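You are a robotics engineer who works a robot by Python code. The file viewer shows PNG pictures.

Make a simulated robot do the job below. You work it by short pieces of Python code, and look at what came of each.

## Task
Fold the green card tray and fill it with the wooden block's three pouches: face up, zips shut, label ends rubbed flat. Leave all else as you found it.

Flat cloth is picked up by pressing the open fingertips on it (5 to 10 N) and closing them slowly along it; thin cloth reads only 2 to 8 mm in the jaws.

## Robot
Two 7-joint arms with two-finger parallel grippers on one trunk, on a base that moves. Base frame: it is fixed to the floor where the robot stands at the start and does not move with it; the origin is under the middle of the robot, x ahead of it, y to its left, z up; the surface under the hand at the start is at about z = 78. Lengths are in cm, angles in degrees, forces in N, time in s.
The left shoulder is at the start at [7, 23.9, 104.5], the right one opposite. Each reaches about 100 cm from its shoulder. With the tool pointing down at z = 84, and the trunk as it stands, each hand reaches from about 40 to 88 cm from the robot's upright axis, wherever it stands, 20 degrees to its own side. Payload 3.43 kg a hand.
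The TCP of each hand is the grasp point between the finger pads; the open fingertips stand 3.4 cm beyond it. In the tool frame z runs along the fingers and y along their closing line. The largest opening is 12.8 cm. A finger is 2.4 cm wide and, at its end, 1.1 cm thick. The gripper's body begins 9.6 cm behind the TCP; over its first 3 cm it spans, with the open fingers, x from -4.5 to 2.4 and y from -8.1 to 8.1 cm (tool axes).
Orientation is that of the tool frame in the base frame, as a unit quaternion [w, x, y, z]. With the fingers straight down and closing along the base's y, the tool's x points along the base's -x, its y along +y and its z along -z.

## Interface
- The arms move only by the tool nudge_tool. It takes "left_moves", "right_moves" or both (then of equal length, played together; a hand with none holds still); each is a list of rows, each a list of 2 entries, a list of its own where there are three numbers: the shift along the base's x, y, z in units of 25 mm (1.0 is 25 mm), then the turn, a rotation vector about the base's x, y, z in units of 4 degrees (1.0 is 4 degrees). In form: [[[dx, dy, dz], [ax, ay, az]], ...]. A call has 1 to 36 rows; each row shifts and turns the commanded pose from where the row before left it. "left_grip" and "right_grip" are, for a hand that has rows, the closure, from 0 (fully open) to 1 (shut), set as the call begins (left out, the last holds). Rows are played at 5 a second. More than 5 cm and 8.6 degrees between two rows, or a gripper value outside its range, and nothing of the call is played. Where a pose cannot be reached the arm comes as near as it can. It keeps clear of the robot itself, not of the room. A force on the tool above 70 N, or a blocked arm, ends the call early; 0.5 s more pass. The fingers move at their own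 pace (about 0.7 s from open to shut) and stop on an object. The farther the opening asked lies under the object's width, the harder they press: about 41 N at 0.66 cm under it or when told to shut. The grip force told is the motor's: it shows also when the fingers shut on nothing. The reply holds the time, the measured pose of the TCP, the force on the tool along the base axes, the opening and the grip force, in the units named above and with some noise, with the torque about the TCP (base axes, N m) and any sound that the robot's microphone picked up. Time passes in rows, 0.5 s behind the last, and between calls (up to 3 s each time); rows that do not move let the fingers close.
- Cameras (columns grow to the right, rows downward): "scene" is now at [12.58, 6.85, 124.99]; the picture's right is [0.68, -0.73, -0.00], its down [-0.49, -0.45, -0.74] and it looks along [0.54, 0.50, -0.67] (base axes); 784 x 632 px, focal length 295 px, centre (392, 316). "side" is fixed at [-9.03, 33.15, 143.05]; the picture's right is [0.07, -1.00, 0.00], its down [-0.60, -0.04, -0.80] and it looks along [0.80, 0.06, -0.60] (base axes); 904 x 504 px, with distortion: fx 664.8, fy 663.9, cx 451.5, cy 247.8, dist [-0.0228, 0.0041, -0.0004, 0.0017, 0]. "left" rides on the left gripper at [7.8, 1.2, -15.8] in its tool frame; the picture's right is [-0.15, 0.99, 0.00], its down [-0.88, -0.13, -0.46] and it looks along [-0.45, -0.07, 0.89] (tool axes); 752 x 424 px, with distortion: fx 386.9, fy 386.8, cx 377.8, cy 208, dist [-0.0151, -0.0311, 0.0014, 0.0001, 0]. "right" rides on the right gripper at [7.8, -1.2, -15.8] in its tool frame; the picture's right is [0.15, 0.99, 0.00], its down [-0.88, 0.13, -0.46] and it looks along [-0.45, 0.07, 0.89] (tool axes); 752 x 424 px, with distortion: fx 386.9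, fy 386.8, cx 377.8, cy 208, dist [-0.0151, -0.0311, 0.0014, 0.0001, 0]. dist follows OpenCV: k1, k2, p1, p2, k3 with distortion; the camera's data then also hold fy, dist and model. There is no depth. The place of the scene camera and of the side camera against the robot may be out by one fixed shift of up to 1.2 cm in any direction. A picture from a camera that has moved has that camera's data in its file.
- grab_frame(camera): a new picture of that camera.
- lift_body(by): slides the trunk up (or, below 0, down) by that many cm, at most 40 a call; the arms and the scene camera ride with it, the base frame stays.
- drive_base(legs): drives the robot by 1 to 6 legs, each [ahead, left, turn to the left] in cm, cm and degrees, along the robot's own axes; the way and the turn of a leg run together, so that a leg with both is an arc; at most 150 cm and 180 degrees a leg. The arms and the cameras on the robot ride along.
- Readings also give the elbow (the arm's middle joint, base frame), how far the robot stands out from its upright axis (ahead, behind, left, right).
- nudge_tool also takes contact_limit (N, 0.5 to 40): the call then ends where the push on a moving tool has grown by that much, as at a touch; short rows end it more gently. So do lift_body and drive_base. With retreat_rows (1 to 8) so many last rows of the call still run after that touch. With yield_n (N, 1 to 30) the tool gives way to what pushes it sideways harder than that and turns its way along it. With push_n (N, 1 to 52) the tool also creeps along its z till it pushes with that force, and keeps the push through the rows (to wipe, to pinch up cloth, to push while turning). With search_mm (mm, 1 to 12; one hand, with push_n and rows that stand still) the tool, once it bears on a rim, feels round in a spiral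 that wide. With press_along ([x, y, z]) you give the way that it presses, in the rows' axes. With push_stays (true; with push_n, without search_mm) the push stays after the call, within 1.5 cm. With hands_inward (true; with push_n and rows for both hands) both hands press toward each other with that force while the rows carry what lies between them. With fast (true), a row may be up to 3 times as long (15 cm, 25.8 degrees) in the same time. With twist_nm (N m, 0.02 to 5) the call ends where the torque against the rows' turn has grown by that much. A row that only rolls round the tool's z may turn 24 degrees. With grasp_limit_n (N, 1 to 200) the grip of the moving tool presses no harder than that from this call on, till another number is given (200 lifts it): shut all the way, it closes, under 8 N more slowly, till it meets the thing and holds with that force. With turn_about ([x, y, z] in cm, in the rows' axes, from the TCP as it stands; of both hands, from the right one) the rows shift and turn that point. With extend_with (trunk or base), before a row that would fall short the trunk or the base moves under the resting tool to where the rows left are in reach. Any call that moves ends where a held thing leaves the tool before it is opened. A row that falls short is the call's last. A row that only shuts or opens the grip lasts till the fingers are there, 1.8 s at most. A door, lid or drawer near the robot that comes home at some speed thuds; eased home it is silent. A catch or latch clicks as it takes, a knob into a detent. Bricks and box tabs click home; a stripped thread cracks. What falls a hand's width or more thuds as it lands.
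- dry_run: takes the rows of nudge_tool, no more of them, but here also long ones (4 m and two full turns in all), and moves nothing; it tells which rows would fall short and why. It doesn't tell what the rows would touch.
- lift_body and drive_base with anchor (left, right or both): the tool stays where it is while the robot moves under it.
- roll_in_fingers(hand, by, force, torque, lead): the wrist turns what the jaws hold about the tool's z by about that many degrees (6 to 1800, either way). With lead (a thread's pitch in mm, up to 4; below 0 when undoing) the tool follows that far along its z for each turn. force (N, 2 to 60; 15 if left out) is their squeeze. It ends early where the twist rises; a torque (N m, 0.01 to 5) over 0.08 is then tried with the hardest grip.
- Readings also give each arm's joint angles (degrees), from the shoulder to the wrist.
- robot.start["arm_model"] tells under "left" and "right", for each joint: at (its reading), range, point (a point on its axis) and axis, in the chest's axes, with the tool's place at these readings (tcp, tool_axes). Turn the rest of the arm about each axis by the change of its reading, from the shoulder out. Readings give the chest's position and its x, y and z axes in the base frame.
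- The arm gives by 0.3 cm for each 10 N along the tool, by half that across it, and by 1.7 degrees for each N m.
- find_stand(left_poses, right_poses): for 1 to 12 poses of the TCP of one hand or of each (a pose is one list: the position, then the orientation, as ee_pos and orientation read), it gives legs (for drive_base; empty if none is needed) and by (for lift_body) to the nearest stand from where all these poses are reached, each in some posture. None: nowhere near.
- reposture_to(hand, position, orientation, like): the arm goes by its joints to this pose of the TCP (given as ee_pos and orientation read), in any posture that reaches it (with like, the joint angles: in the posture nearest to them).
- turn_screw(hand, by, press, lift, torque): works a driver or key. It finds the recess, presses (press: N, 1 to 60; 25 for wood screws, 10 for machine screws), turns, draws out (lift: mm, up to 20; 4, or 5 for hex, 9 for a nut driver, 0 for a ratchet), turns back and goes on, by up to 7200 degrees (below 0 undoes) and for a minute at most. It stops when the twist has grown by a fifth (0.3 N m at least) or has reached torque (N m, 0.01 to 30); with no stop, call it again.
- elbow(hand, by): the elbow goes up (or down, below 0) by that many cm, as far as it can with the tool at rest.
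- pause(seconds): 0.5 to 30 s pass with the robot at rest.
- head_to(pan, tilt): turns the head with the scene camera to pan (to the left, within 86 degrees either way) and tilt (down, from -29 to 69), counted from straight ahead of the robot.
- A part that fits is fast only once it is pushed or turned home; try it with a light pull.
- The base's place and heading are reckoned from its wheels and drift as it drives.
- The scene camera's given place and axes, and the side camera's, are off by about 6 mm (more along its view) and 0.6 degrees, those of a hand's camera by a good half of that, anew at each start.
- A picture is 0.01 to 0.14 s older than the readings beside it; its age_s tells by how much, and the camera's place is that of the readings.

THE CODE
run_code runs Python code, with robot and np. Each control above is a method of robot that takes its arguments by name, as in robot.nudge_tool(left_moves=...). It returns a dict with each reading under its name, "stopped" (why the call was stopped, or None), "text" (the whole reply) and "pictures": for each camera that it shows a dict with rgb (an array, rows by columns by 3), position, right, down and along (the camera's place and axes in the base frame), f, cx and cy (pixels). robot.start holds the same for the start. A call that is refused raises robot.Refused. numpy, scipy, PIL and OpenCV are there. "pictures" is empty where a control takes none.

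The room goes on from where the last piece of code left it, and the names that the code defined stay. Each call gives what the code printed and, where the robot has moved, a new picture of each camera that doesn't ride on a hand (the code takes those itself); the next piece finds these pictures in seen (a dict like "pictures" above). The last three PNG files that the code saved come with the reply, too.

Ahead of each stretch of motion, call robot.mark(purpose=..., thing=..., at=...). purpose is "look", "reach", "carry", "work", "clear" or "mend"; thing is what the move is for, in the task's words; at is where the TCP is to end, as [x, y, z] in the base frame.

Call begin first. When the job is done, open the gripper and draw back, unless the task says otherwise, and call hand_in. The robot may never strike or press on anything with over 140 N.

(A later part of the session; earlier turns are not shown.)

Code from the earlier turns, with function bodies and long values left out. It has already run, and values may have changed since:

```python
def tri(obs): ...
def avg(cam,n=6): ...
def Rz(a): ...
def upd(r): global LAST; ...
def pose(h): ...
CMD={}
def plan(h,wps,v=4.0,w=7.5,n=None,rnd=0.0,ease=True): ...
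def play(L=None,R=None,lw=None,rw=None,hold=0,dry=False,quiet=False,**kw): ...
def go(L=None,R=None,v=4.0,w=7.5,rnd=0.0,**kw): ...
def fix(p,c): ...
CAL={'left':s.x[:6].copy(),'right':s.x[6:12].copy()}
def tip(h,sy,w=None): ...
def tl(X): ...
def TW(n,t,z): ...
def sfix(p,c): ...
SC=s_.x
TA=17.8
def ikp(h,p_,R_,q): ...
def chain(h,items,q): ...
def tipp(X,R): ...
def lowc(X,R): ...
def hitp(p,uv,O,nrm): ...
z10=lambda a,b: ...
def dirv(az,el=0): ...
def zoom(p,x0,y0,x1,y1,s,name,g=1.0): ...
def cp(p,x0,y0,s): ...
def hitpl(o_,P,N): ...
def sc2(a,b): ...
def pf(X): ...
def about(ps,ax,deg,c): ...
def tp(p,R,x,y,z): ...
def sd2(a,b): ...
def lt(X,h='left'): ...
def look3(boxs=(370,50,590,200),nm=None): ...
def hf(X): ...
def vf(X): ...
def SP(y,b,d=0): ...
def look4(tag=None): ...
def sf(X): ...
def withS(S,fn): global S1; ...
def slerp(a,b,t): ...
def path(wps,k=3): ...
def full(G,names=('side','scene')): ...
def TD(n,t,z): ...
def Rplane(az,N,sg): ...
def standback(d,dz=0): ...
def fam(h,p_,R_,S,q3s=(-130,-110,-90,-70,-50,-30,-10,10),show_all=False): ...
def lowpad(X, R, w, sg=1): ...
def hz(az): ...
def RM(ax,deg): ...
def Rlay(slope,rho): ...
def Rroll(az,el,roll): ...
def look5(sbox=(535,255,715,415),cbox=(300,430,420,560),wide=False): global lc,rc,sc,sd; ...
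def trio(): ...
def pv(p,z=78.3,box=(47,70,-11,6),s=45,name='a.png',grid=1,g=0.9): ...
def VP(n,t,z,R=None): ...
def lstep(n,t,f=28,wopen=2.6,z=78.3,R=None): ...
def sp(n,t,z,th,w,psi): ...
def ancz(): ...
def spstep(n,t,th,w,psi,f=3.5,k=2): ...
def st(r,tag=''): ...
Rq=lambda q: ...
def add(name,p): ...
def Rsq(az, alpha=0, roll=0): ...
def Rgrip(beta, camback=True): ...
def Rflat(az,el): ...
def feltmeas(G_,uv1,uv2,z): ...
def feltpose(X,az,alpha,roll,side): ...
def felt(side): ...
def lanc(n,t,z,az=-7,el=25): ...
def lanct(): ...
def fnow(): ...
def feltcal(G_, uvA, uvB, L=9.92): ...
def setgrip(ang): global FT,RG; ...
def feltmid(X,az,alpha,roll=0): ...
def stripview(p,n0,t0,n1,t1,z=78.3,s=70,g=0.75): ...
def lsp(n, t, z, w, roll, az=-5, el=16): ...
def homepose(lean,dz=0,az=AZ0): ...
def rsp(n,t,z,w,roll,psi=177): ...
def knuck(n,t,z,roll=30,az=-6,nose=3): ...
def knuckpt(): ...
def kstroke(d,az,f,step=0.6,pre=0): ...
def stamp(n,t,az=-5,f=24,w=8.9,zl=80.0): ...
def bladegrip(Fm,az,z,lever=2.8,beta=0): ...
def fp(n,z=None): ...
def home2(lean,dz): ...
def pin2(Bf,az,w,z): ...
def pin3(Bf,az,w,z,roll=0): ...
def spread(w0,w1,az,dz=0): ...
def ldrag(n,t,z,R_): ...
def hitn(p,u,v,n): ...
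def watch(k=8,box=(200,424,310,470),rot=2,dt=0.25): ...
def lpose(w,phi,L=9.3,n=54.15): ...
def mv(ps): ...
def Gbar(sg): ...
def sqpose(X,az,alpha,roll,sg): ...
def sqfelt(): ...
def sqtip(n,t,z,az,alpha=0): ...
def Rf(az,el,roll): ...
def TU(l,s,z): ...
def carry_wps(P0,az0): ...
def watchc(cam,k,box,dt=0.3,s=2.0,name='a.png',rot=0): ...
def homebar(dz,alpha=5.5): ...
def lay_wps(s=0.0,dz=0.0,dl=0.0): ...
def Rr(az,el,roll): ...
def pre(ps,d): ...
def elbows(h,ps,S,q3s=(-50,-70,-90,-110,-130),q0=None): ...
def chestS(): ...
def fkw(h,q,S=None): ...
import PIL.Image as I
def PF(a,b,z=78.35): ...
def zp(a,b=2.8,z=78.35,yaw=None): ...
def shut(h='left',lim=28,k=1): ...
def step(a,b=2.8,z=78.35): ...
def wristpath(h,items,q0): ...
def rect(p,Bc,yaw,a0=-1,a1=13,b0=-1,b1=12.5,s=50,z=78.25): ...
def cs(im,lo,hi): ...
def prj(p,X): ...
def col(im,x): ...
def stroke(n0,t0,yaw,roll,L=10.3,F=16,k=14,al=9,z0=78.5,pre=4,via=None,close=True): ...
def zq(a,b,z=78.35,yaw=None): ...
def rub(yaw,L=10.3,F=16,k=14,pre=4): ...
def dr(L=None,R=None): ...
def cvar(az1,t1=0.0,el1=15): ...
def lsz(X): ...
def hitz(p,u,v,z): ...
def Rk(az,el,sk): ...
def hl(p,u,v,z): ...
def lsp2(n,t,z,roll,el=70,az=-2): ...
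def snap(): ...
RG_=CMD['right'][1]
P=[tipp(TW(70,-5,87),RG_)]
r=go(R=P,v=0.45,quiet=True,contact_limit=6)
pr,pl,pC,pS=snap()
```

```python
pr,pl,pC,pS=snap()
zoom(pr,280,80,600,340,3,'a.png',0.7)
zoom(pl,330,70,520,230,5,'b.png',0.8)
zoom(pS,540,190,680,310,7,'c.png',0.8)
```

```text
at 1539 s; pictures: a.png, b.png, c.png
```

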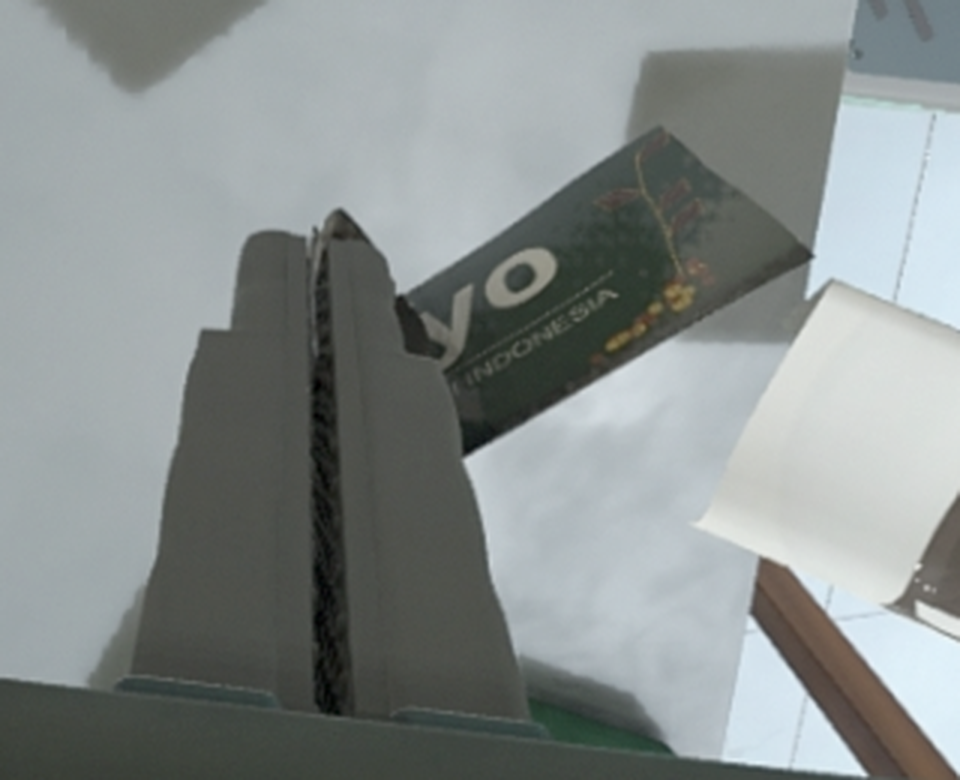

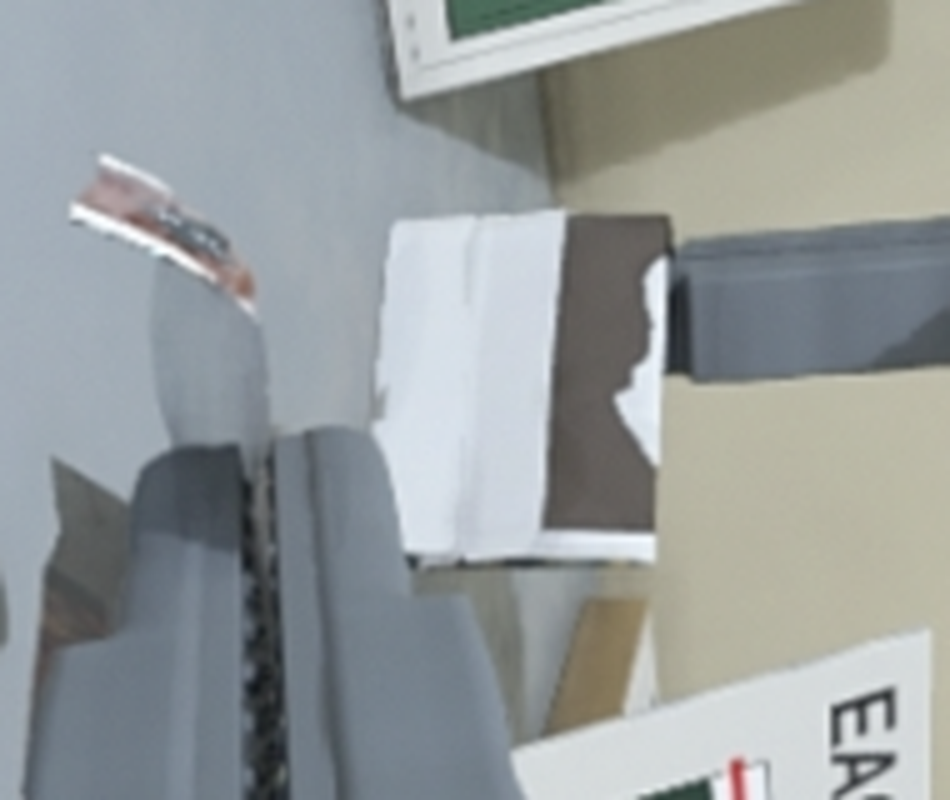

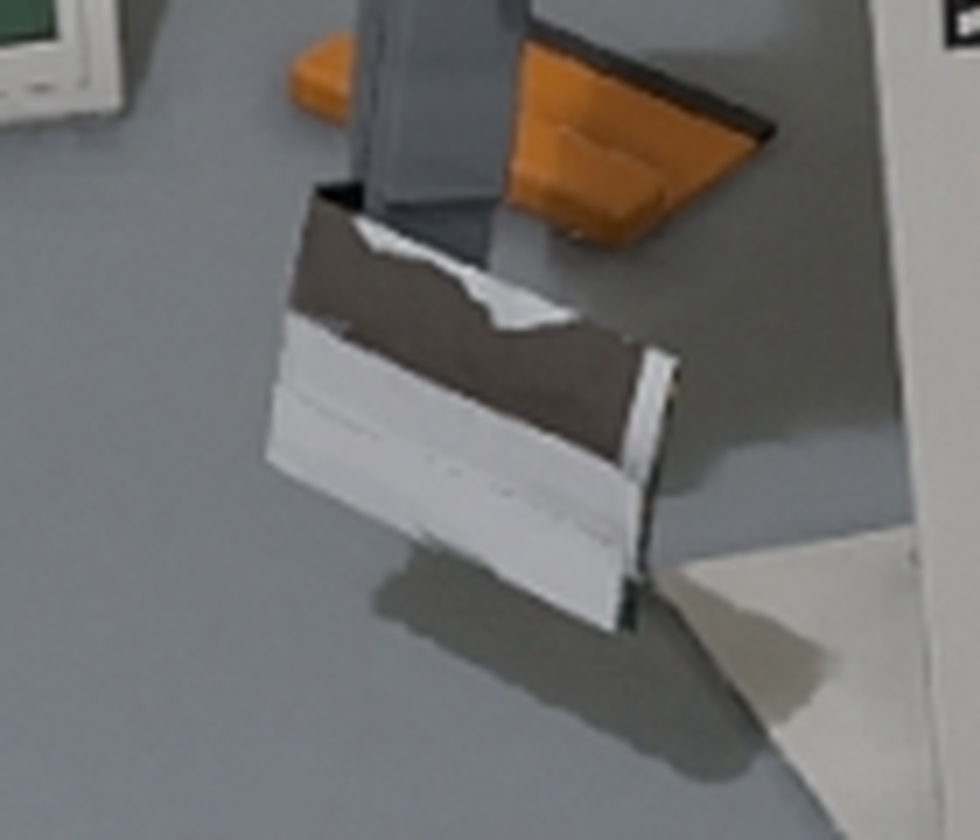

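```python
for a,b in [((408.4,114),(578.1,255.7)),((412.4,182.4),(628.6,280.3)),((330+668/5,70+215/5),(540+318/7,190+190/7)),((330+655/5,70+560/5),(540+675/7,190+358/7))]:
    X,e=tri([(pl,*a),(pS,*b)]); print(tl(X).round(1),e)
X,e=tri([(pl,412.4,182.4),(pr,280+660/3,80+127/3)]); print(tl(X).round(1),e)
X,e=tri([(pl,330+655/5,70+560/5),(pr,280+813/3,80+257/3)]); print(tl(X).round(1),e)
print(tl(TU(0,0,78)))
```

```text
[69.  -1.1 85.5] [0.45, 0.45]
[59.8 -3.9 87.8] [0.34, 0.34]
[69.9 -1.8 91.4] [0.44, 0.44]
[62.4 -5.6 92. ] [0.42, 0.42]
[63.4 -7.2 86.4] [0.18, 0.18]
[63.3 -6.9 91.7] [0.08, 0.08]
[70.65 25.02 78.  ]
at 1539 s; pictures: none, as the robot has not moved
```

```python
P=[tipp(TW(70,-3.5,80.0),RG_)]
print(dr(R=P))
robot.mark(purpose='mend',thing='Gayo pouch',at=list(P[-1][0]))
r=go(R=P,v=1.5,quiet=True); st(r)
P=[CMD['right']]*2+plan('right',[tipp(TW(71.5,-5,90),RG_)],v=2.0)
robot.mark(purpose='clear',thing='Gayo pouch',at=list(P[-1][0]))
r=play(R=P,rw=2.6,quiet=True); st(r)
pr,pl,pC,pS=snap()
I.fromarray(pr['rgb']).save('a.png')
zoom(pl,230,30,520,270,3.5,'b.png',0.8)
zoom(pS,500,200,700,360,5,'c.png',0.8)
```

```text
every row is in reach
 1544.3 L w 0.18 g 5.1 F [ 0.58 -0.82  0.2 ] | R F [-0.06 -0.19  1.4 ] T [0.01 0.01 0.03] [70.08 -3.59 79.92] [69.91 -3.56 79.95] None
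 1547.0 L w 0.18 g 5.3 F [ 0.26 -0.82  0.  ] | R F [ 0.47  0.48 -0.4 ] T [ 0.02 -0.02  0.  ] [72.62 -5.28 89.82] [70.1  -4.74 90.19] None
at 1548 s; pictures: scene, side, a.png, b.png, c.png
```

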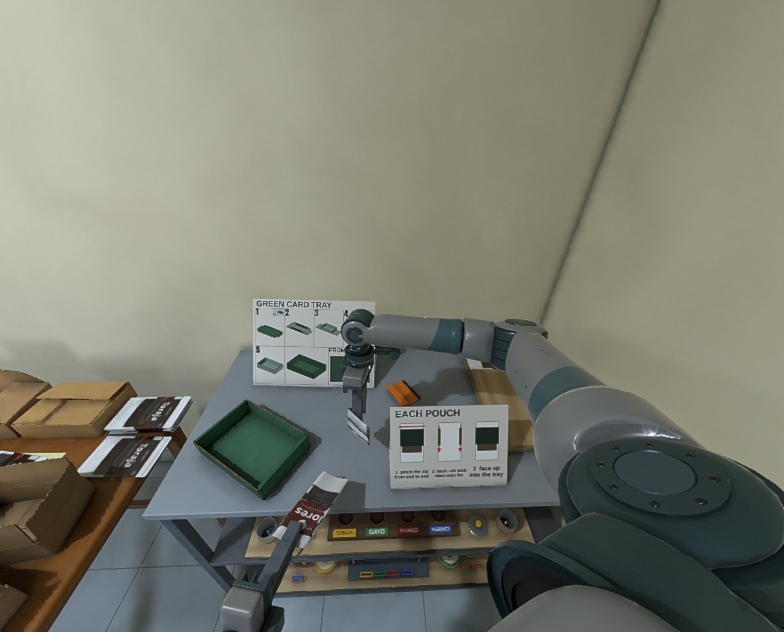

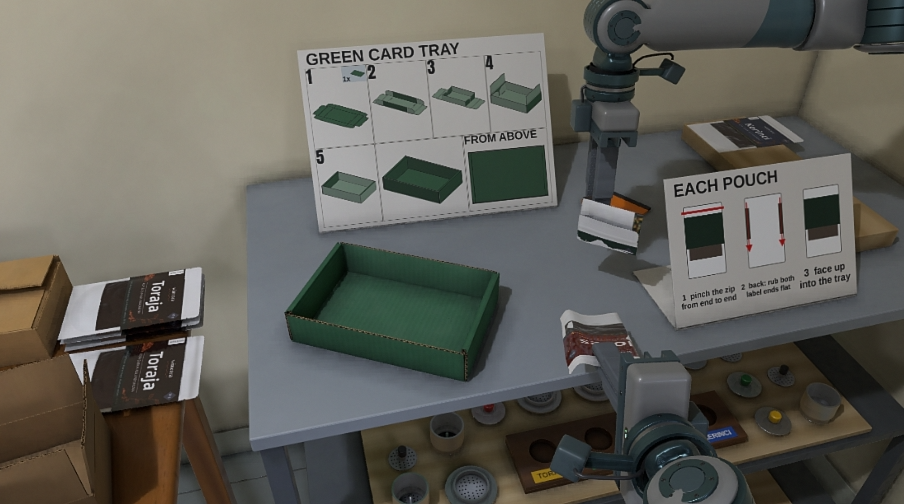

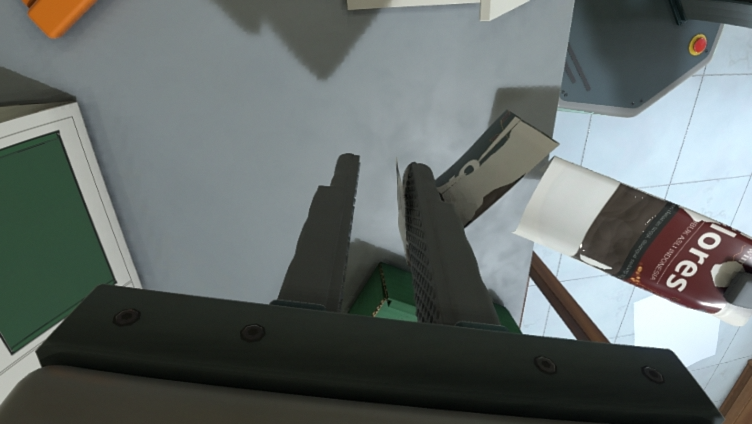

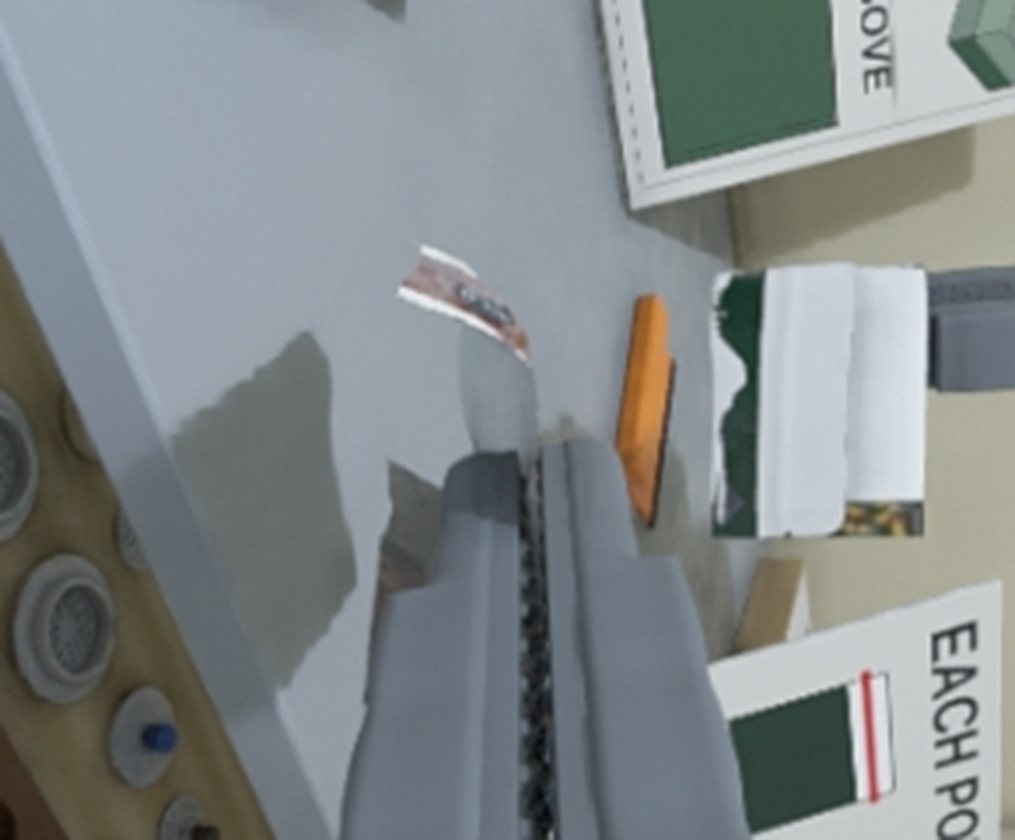

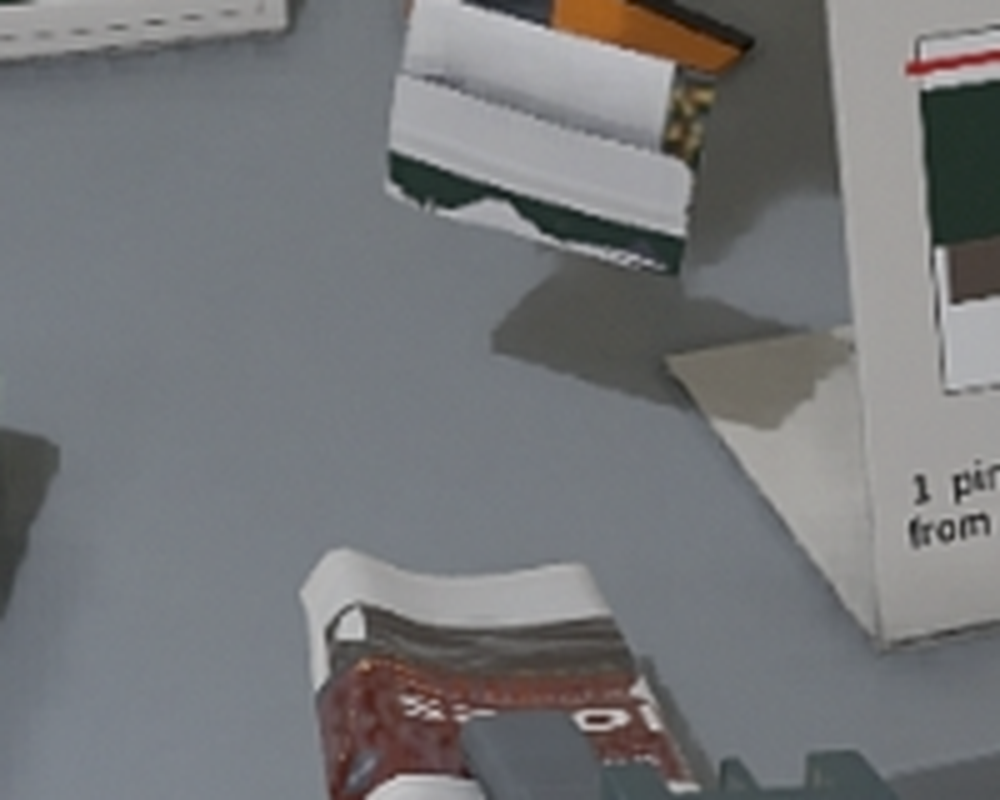

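```python
pr=fix(avg('right',3),CAL['right']); pl=fix(avg('left',3),CAL['left']); pC=sfix(avg('scene',8),SC)
zoom(pr,370,90,752,340,2.8,'a.png',0.7)
zoom(pl,310,80,420,280,5,'b.png',0.6)
zoom(pC,260,395,390,555,7,'c.png',0.7)
```

```text
at 1556 s; pictures: a.png, b.png, c.png
```

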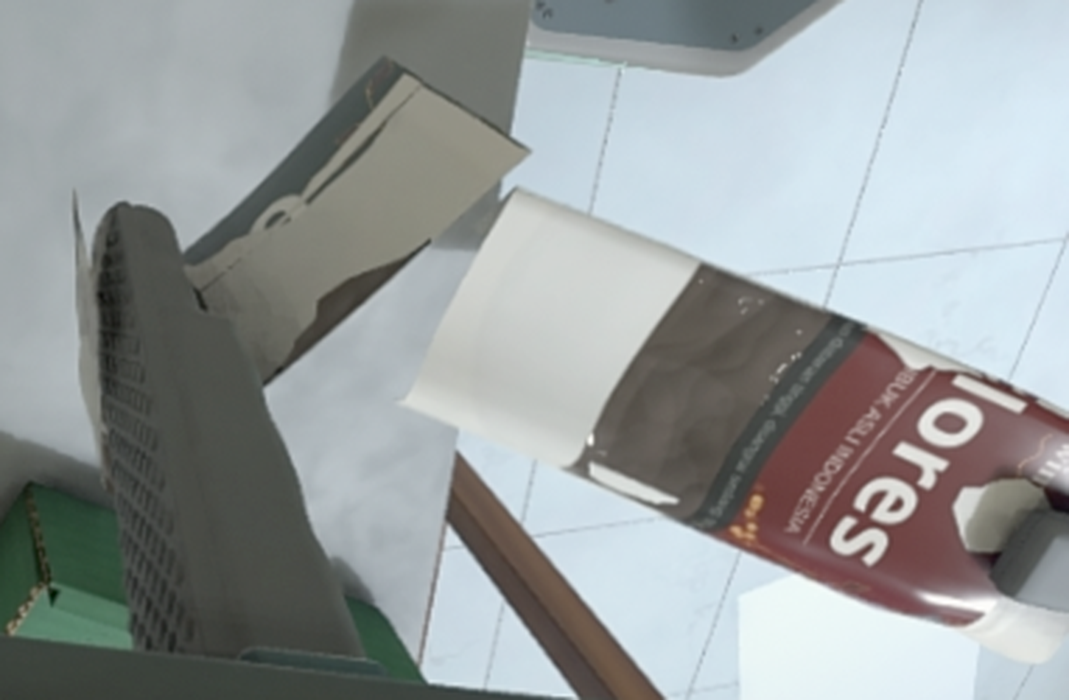

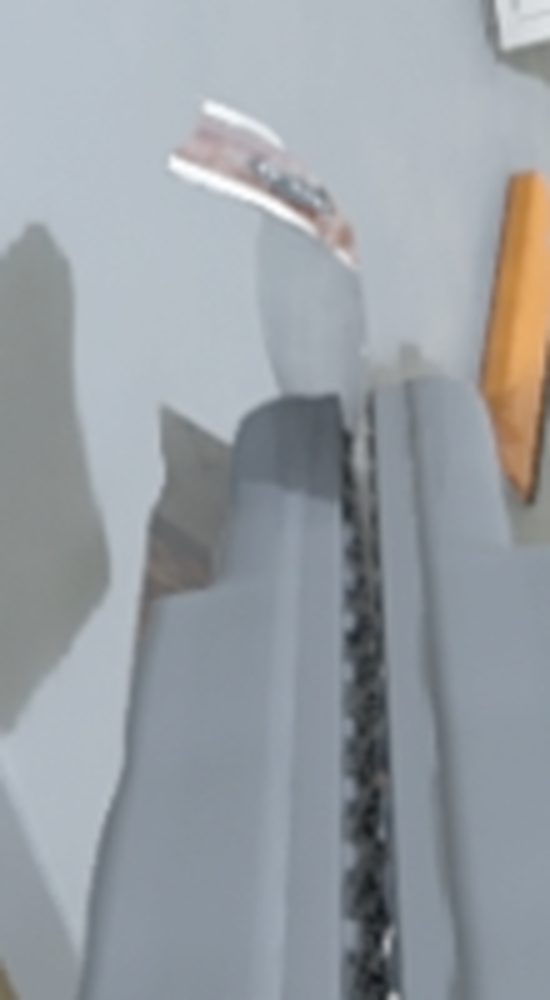

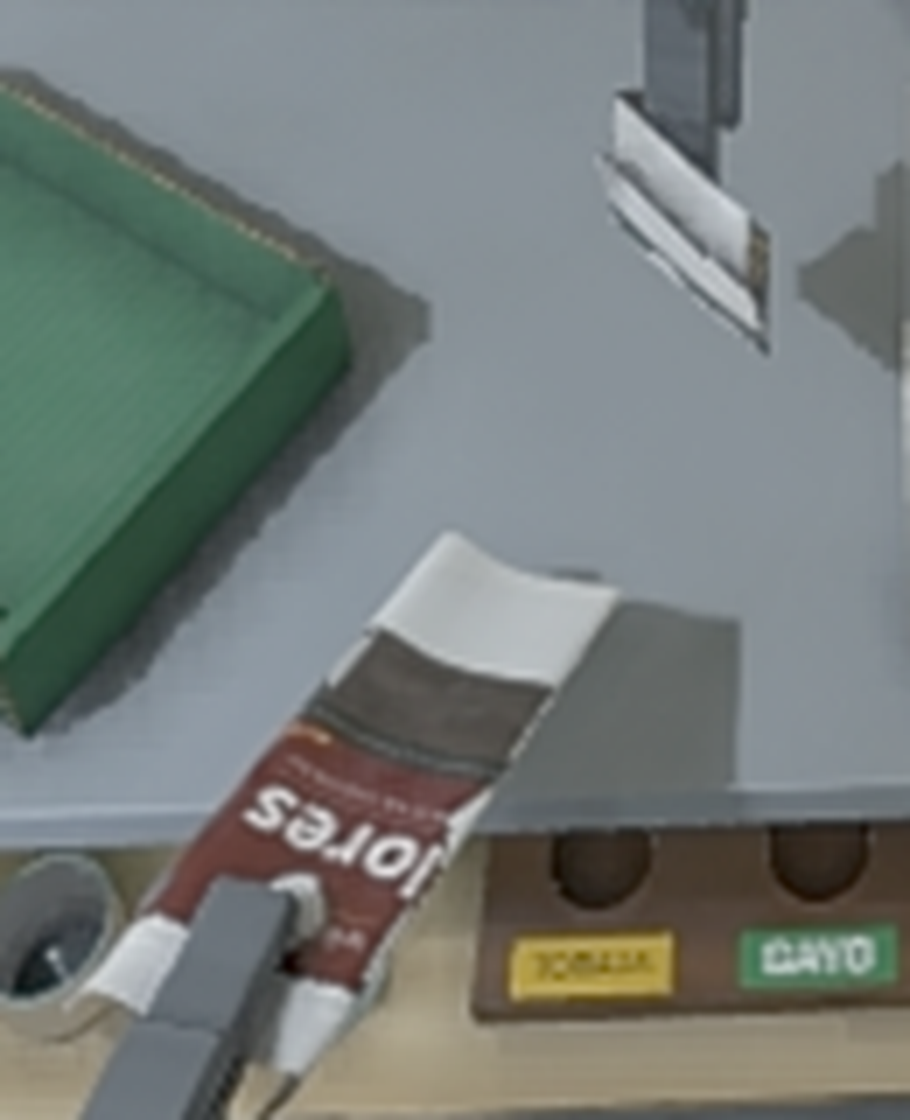

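```python
pS=avg('side',4)
zoom(pS,545,295,655,385,9,'c.png',0.7)
S=lambda x,y:(260+x/7,395+y/7); Rr_=lambda x,y:(370+x/2.8,90+y/2.8); Ll=lambda x,y:(310+x/5,80+y/5)
for nm,o in [('foot right fold',[(pC,*S(617,592)),(pr,*Rr_(517,190))]),('foot ridge',[(pC,*S(450,533)),(pr,*Rr_(412,393))]),('strip foot corner',[(pC,*S(560,572)),(pl,*Ll(160,403))]),('left foot corner',[(pr,*Rr_(400,403)),(pl,*Ll(203,100))]),('left zip corner',[(pC,*S(75,995)),(pl,*Ll(168,163))])]:
    X,e=tri(o); p,R=pose('left'); T=tip('left',0)
    print(nm,tl(X).round(1),e,'tool',(R.T@(X-T)).round(1))
print((Rz(TA).T@pose('left')[1]).round(2))
```

```text
foot right fold [57.7 -2.6 84. ] [0.14, 0.14] tool [-6.1 -2.1 14.7]
foot ridge [60.   3.5 84.1] [0.08, 0.08] tool [ 0.3 -1.6 15.7]
strip foot corner [59.2 -0.7 81.8] [0.55, 0.55] tool [-4.  -3.8 16.5]
left foot corner [60.   4.4 83.5] [0.06, 0.06] tool [ 1.2 -2.3 15.7]
left zip corner [44.  10.7 90.9] [0.23, 0.23] tool [ 4.1 -1.1 -2.8]
[[ 0.2   0.33  0.92]
 [ 0.98 -0.07 -0.19]
 [-0.    0.94 -0.34]]
at 1560 s; pictures: c.png
```

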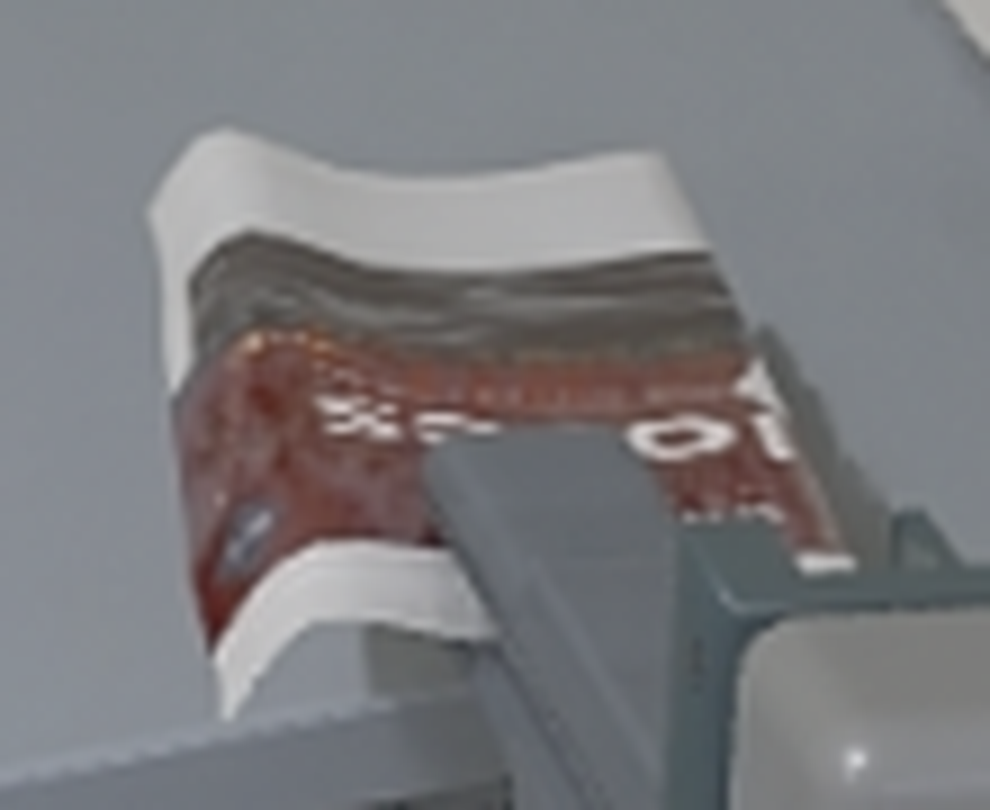

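```python
Rout=[tipp(TW(84,-7,92),RG_)]
for el in (5,12,20):
  for sk in (-9,0):
    P=[tipp(TW(56,8,96),Rf(10,15,180)),tipp(TU(-6,-7,95),Rf(45,el,180)),tipp(TU(-5,-8.5,91),Rk(58.4,el,sk)),tipp(TU(-5,-8.5,86.5),Rk(58.4,el,sk)),tipp(TU(-5,0,86),Rk(58.4,el,sk))]
    print(el,sk,dr(L=P,R=Rout)[:400])
```

```text
5 -9 left hand would fall short: row 3, 4, 5 (row 3: the arm would meet the robot's body; short by 4.2 cm and 19.0 degrees; the last pose is in reach with the trunk moved by -10.0 cm; with extend_with the robot looks for a place from which the rows are in reach)
5 0 left hand would fall short: row 3, 4, 5 (row 3: the arm would meet the robot's body; short by 3.5 cm and 10.0 degrees; another posture of the arm reaches the last pose; with extend_with the robot looks for a place from which the rows are in reach)
12 -9 left hand would fall short: row 3, 4, 5 (row 3: the arm would meet the robot's body; short by 3.3 cm and 14.0 degrees; the last pose is in reach with the trunk moved by -10.0 cm; with extend_with the robot looks for a place from which the rows are in reach)
12 0 left hand would fall short: row 3, 4, 5 (row 3: the arm would meet the robot's body; short by 2.4 cm and 7.0 degrees; another posture of the arm reaches the last pose; with extend_with the robot looks for a place from which the rows are in reach)
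20 -9 left hand would fall short: row 3, 4, 5 (row 3: the arm can't take that pose from this posture; short by 2.5 cm and 11.0 degrees; another posture of the arm reaches the last pose; with extend_with the robot looks for a place from which the rows are in reach)
20 0 left hand would fall short: row 3, 4 (row 3: the arm can't take that pose from this posture; short by 1.2 cm and 3.0 degrees; another posture of the arm reaches the last pose; with extend_with the robot looks for a place from which the rows are in reach)
at 1564 s; pictures: scene, side
```

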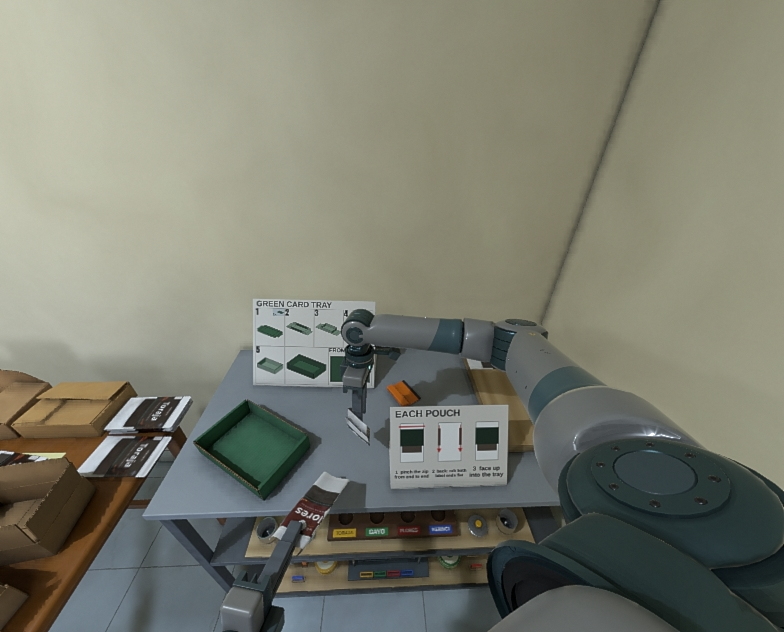

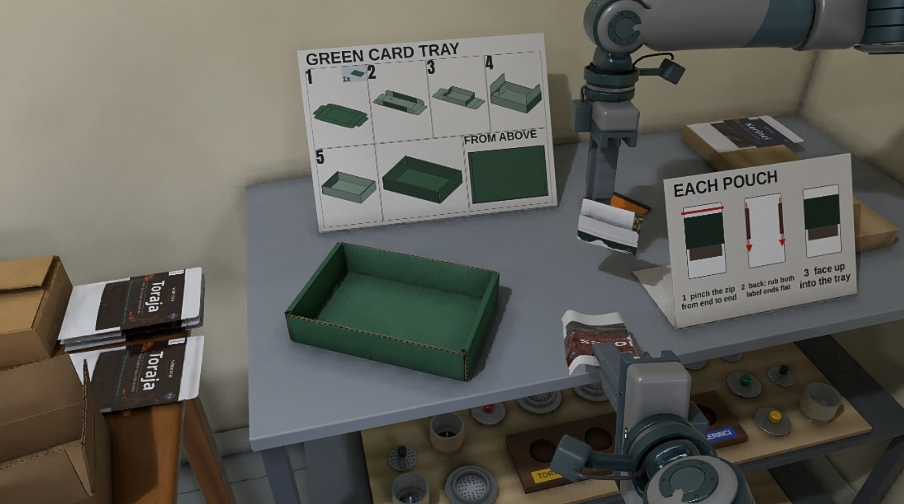

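```python
zoom(pS,430,250,530,390,7,'a.png',0.6)
zoom(pC,240,415,325,505,10,'b.png',0.6)
Rp=Rk(-31.6,-3,-9)
P=[tipp(TU(-15,9.5,91.5),Rk(-30,0,-9)),tipp(TU(-13.3,9.5,85.2),Rp),tipp(TU(-7,9.5,85.2),Rp)]
print(dr(L=P)); print(tl(TU(-13.3,9.5,85.2)))
```

```text
every row is in reach
[55.59 18.68 85.2 ]
at 1568 s; pictures: scene, side, a.png, b.png
```

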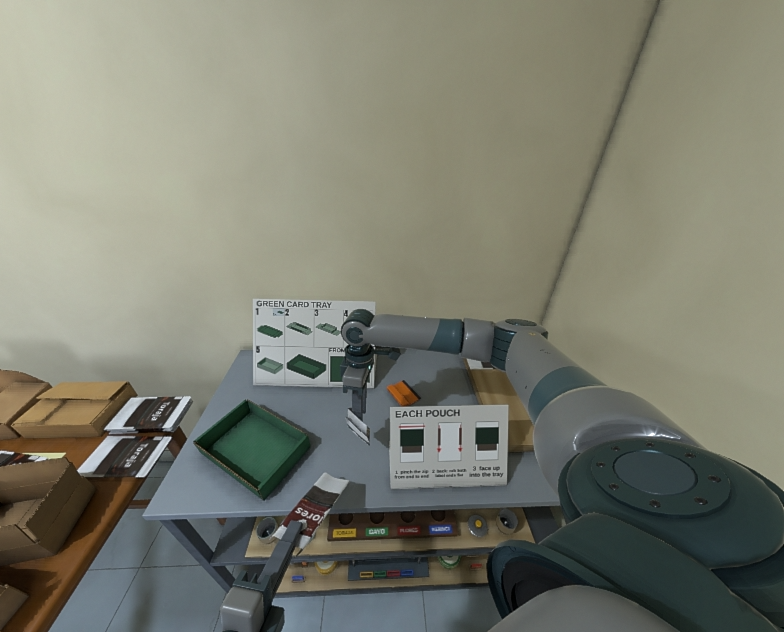

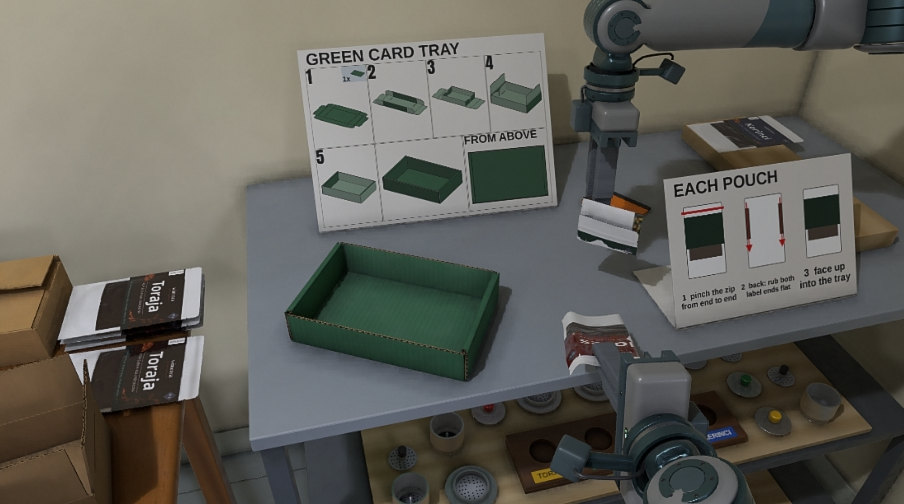

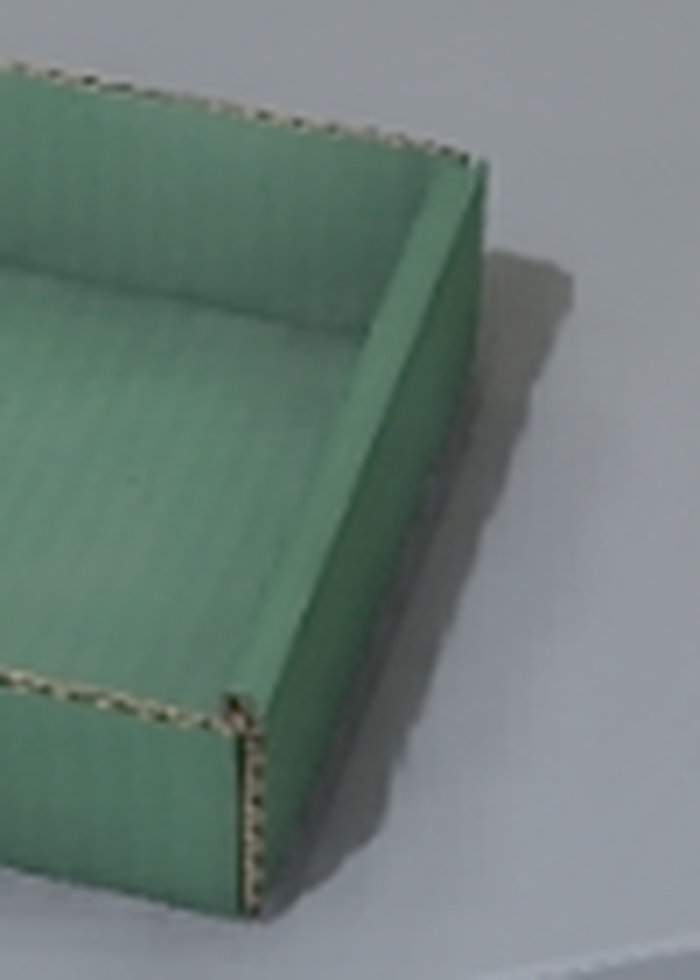

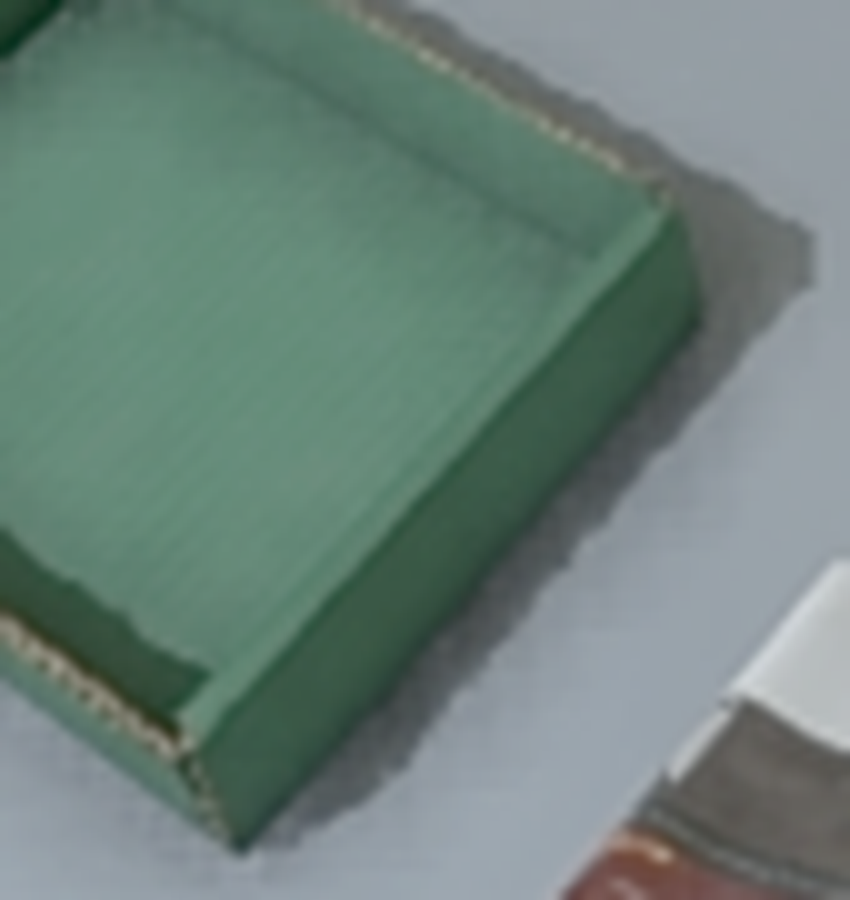

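```python
for z in (83.6,):
    print(np.round(hl(pS,430+265/7,250+712/7,z),1),np.round(hl(pS,430+488/7,250+165/7,z),1))
    print(np.round(hl(pC,240+20.2,415+75.2,z),1),np.round(hl(pC,240+67.7,415+20.3,z),1))
print(np.round(hl(pS,430+265/7,250+915/7,78),1),np.round(hl(pC,240+24,415+85.3,78),1),np.round(hl(pC,240+70.2,415+32,78),1))
```

```text
[-12.7   8.6  83.6] [-12.7  -7.3  83.6]
[-13.4   8.6  83.6] [-13.2  -8.1  83.6]
[-12.7   8.3  78. ] [-12.8   8.5  78. ] [-13.   -8.1  78. ]
at 1568 s; pictures: none, as the robot has not moved
```

```python
P=[tipp(TU(-15.5,10.5,90.5),Rk(-29,1,-9)),tipp(TU(-13.7,9.8,89),Rp),tipp(TU(-13.6,9.8,85.3),Rp)]
print(dr(L=P))
robot.mark(purpose='mend',thing='Flores pouch',at=list(P[-1][0]))
r=go(L=P,v=1.8,rnd=2.0,quiet=True); st(r)
pr,pl,pC,pS=snap()
zoom(pl,230,30,520,300,3.5,'a.png',0.8)
zoom(pS,410,240,570,400,6,'b.png',0.7)
zoom(pC,230,410,350,530,8,'c.png',0.7)
```

```text
every row is in reach
 1574.8 L w 0.18 g 5.7 F [0.63 0.01 0.4 ] | R F [-0.25 -0.13 -0.2 ] T [0.03 0.01 0.02] [72.64 -5.28 89.81] [70.12 -4.74 90.18] None
at 1576 s; pictures: scene, side, a.png, b.png, c.png
```

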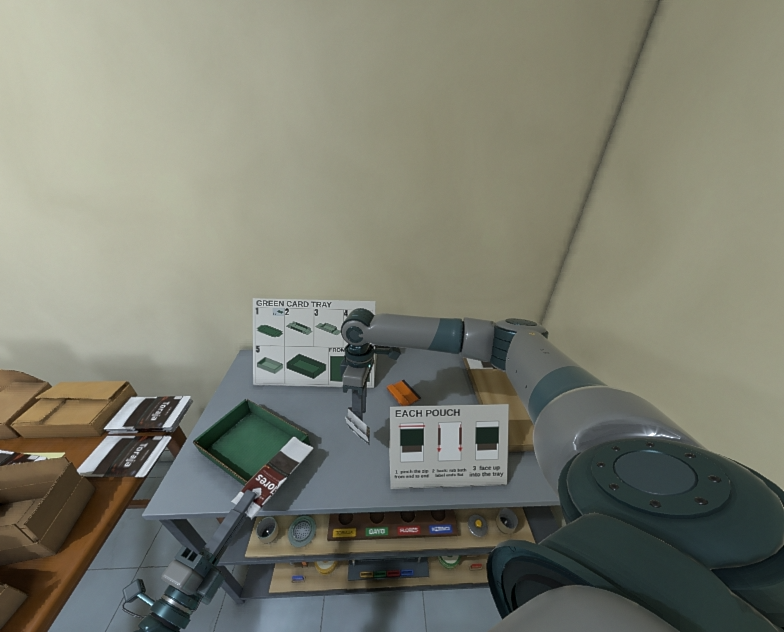

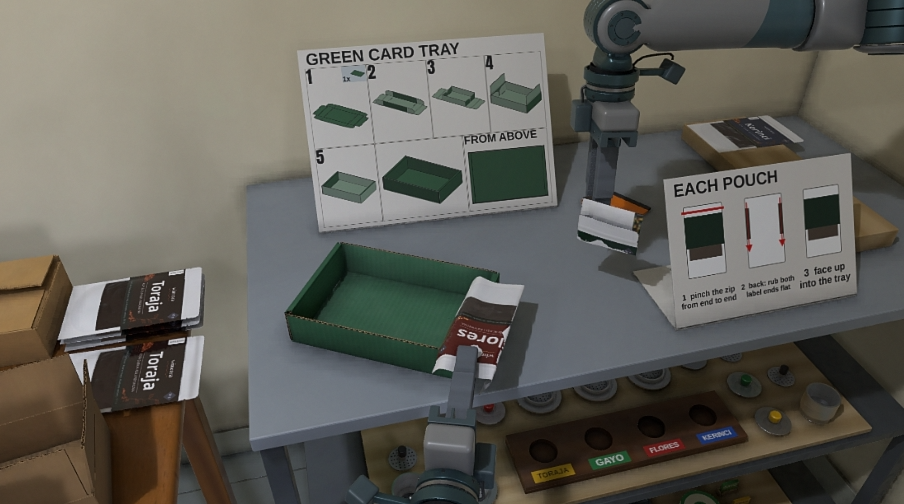

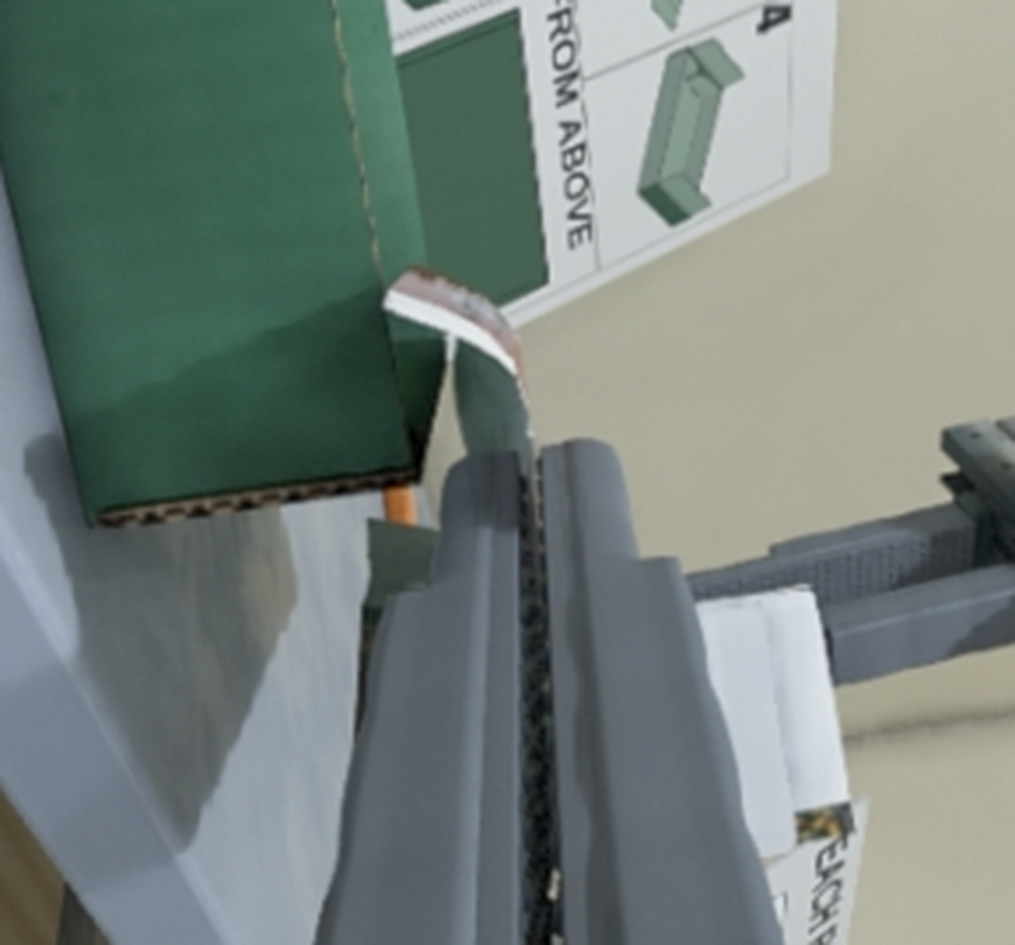

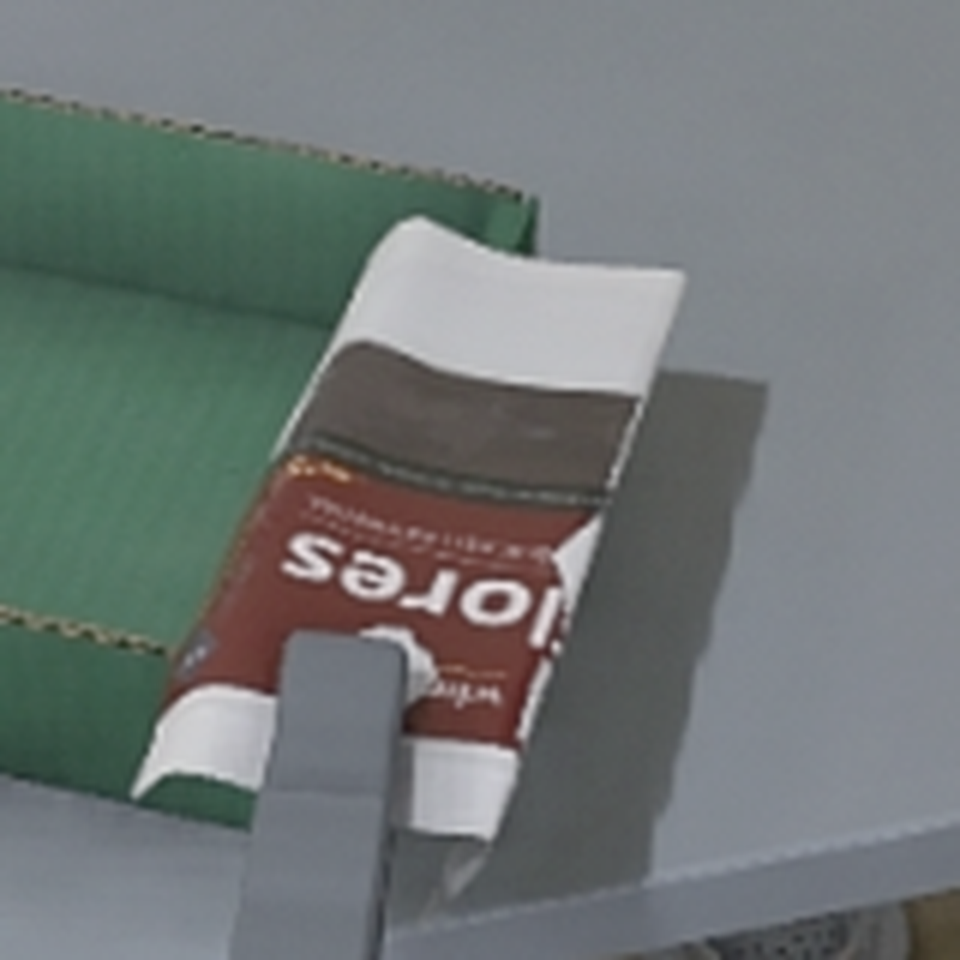

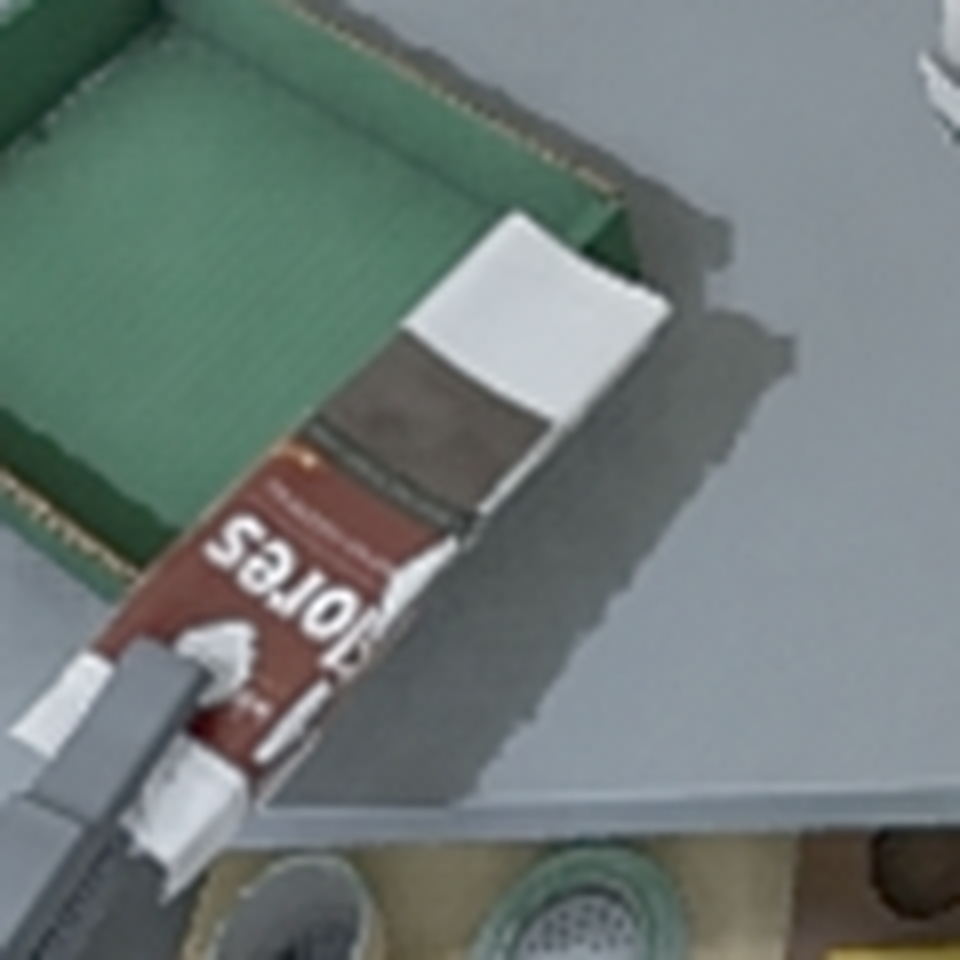

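```python
ax=hz(-31.6)
def pry(l,z,ph,s=9.9,el=-3): return tipp(TU(l,s,z),RM(ax,ph)@Rk(-31.6,el,-9))
P=[pry(-12,85.2,8),pry(-7.8,85.2,14)]
print(dr(L=P))
robot.mark(purpose='mend',thing='Flores pouch',at=list(P[-1][0]))
r=go(L=P,v=0.6,rnd=1.0,quiet=True,contact_limit=4); st(r)
pr,pl,pC,pS=snap()
zoom(pl,230,30,520,300,3.5,'a.png',0.8)
zoom(pS,380,240,540,400,6,'b.png',0.7)
zoom(pC,215,405,335,525,8,'c.png',0.7)
```

```text
every row is in reach
 1580.6 L w 0.18 g 5.7 F [ 0.48 -0.79  0.3 ] | R F [ 0.13 -0.25 -0.4 ] T [ 0.01  0.07 -0.02] [72.65 -5.27 89.8 ] [70.14 -4.73 90.17] None
at 1582 s; pictures: scene, side, a.png, b.png, c.png
```

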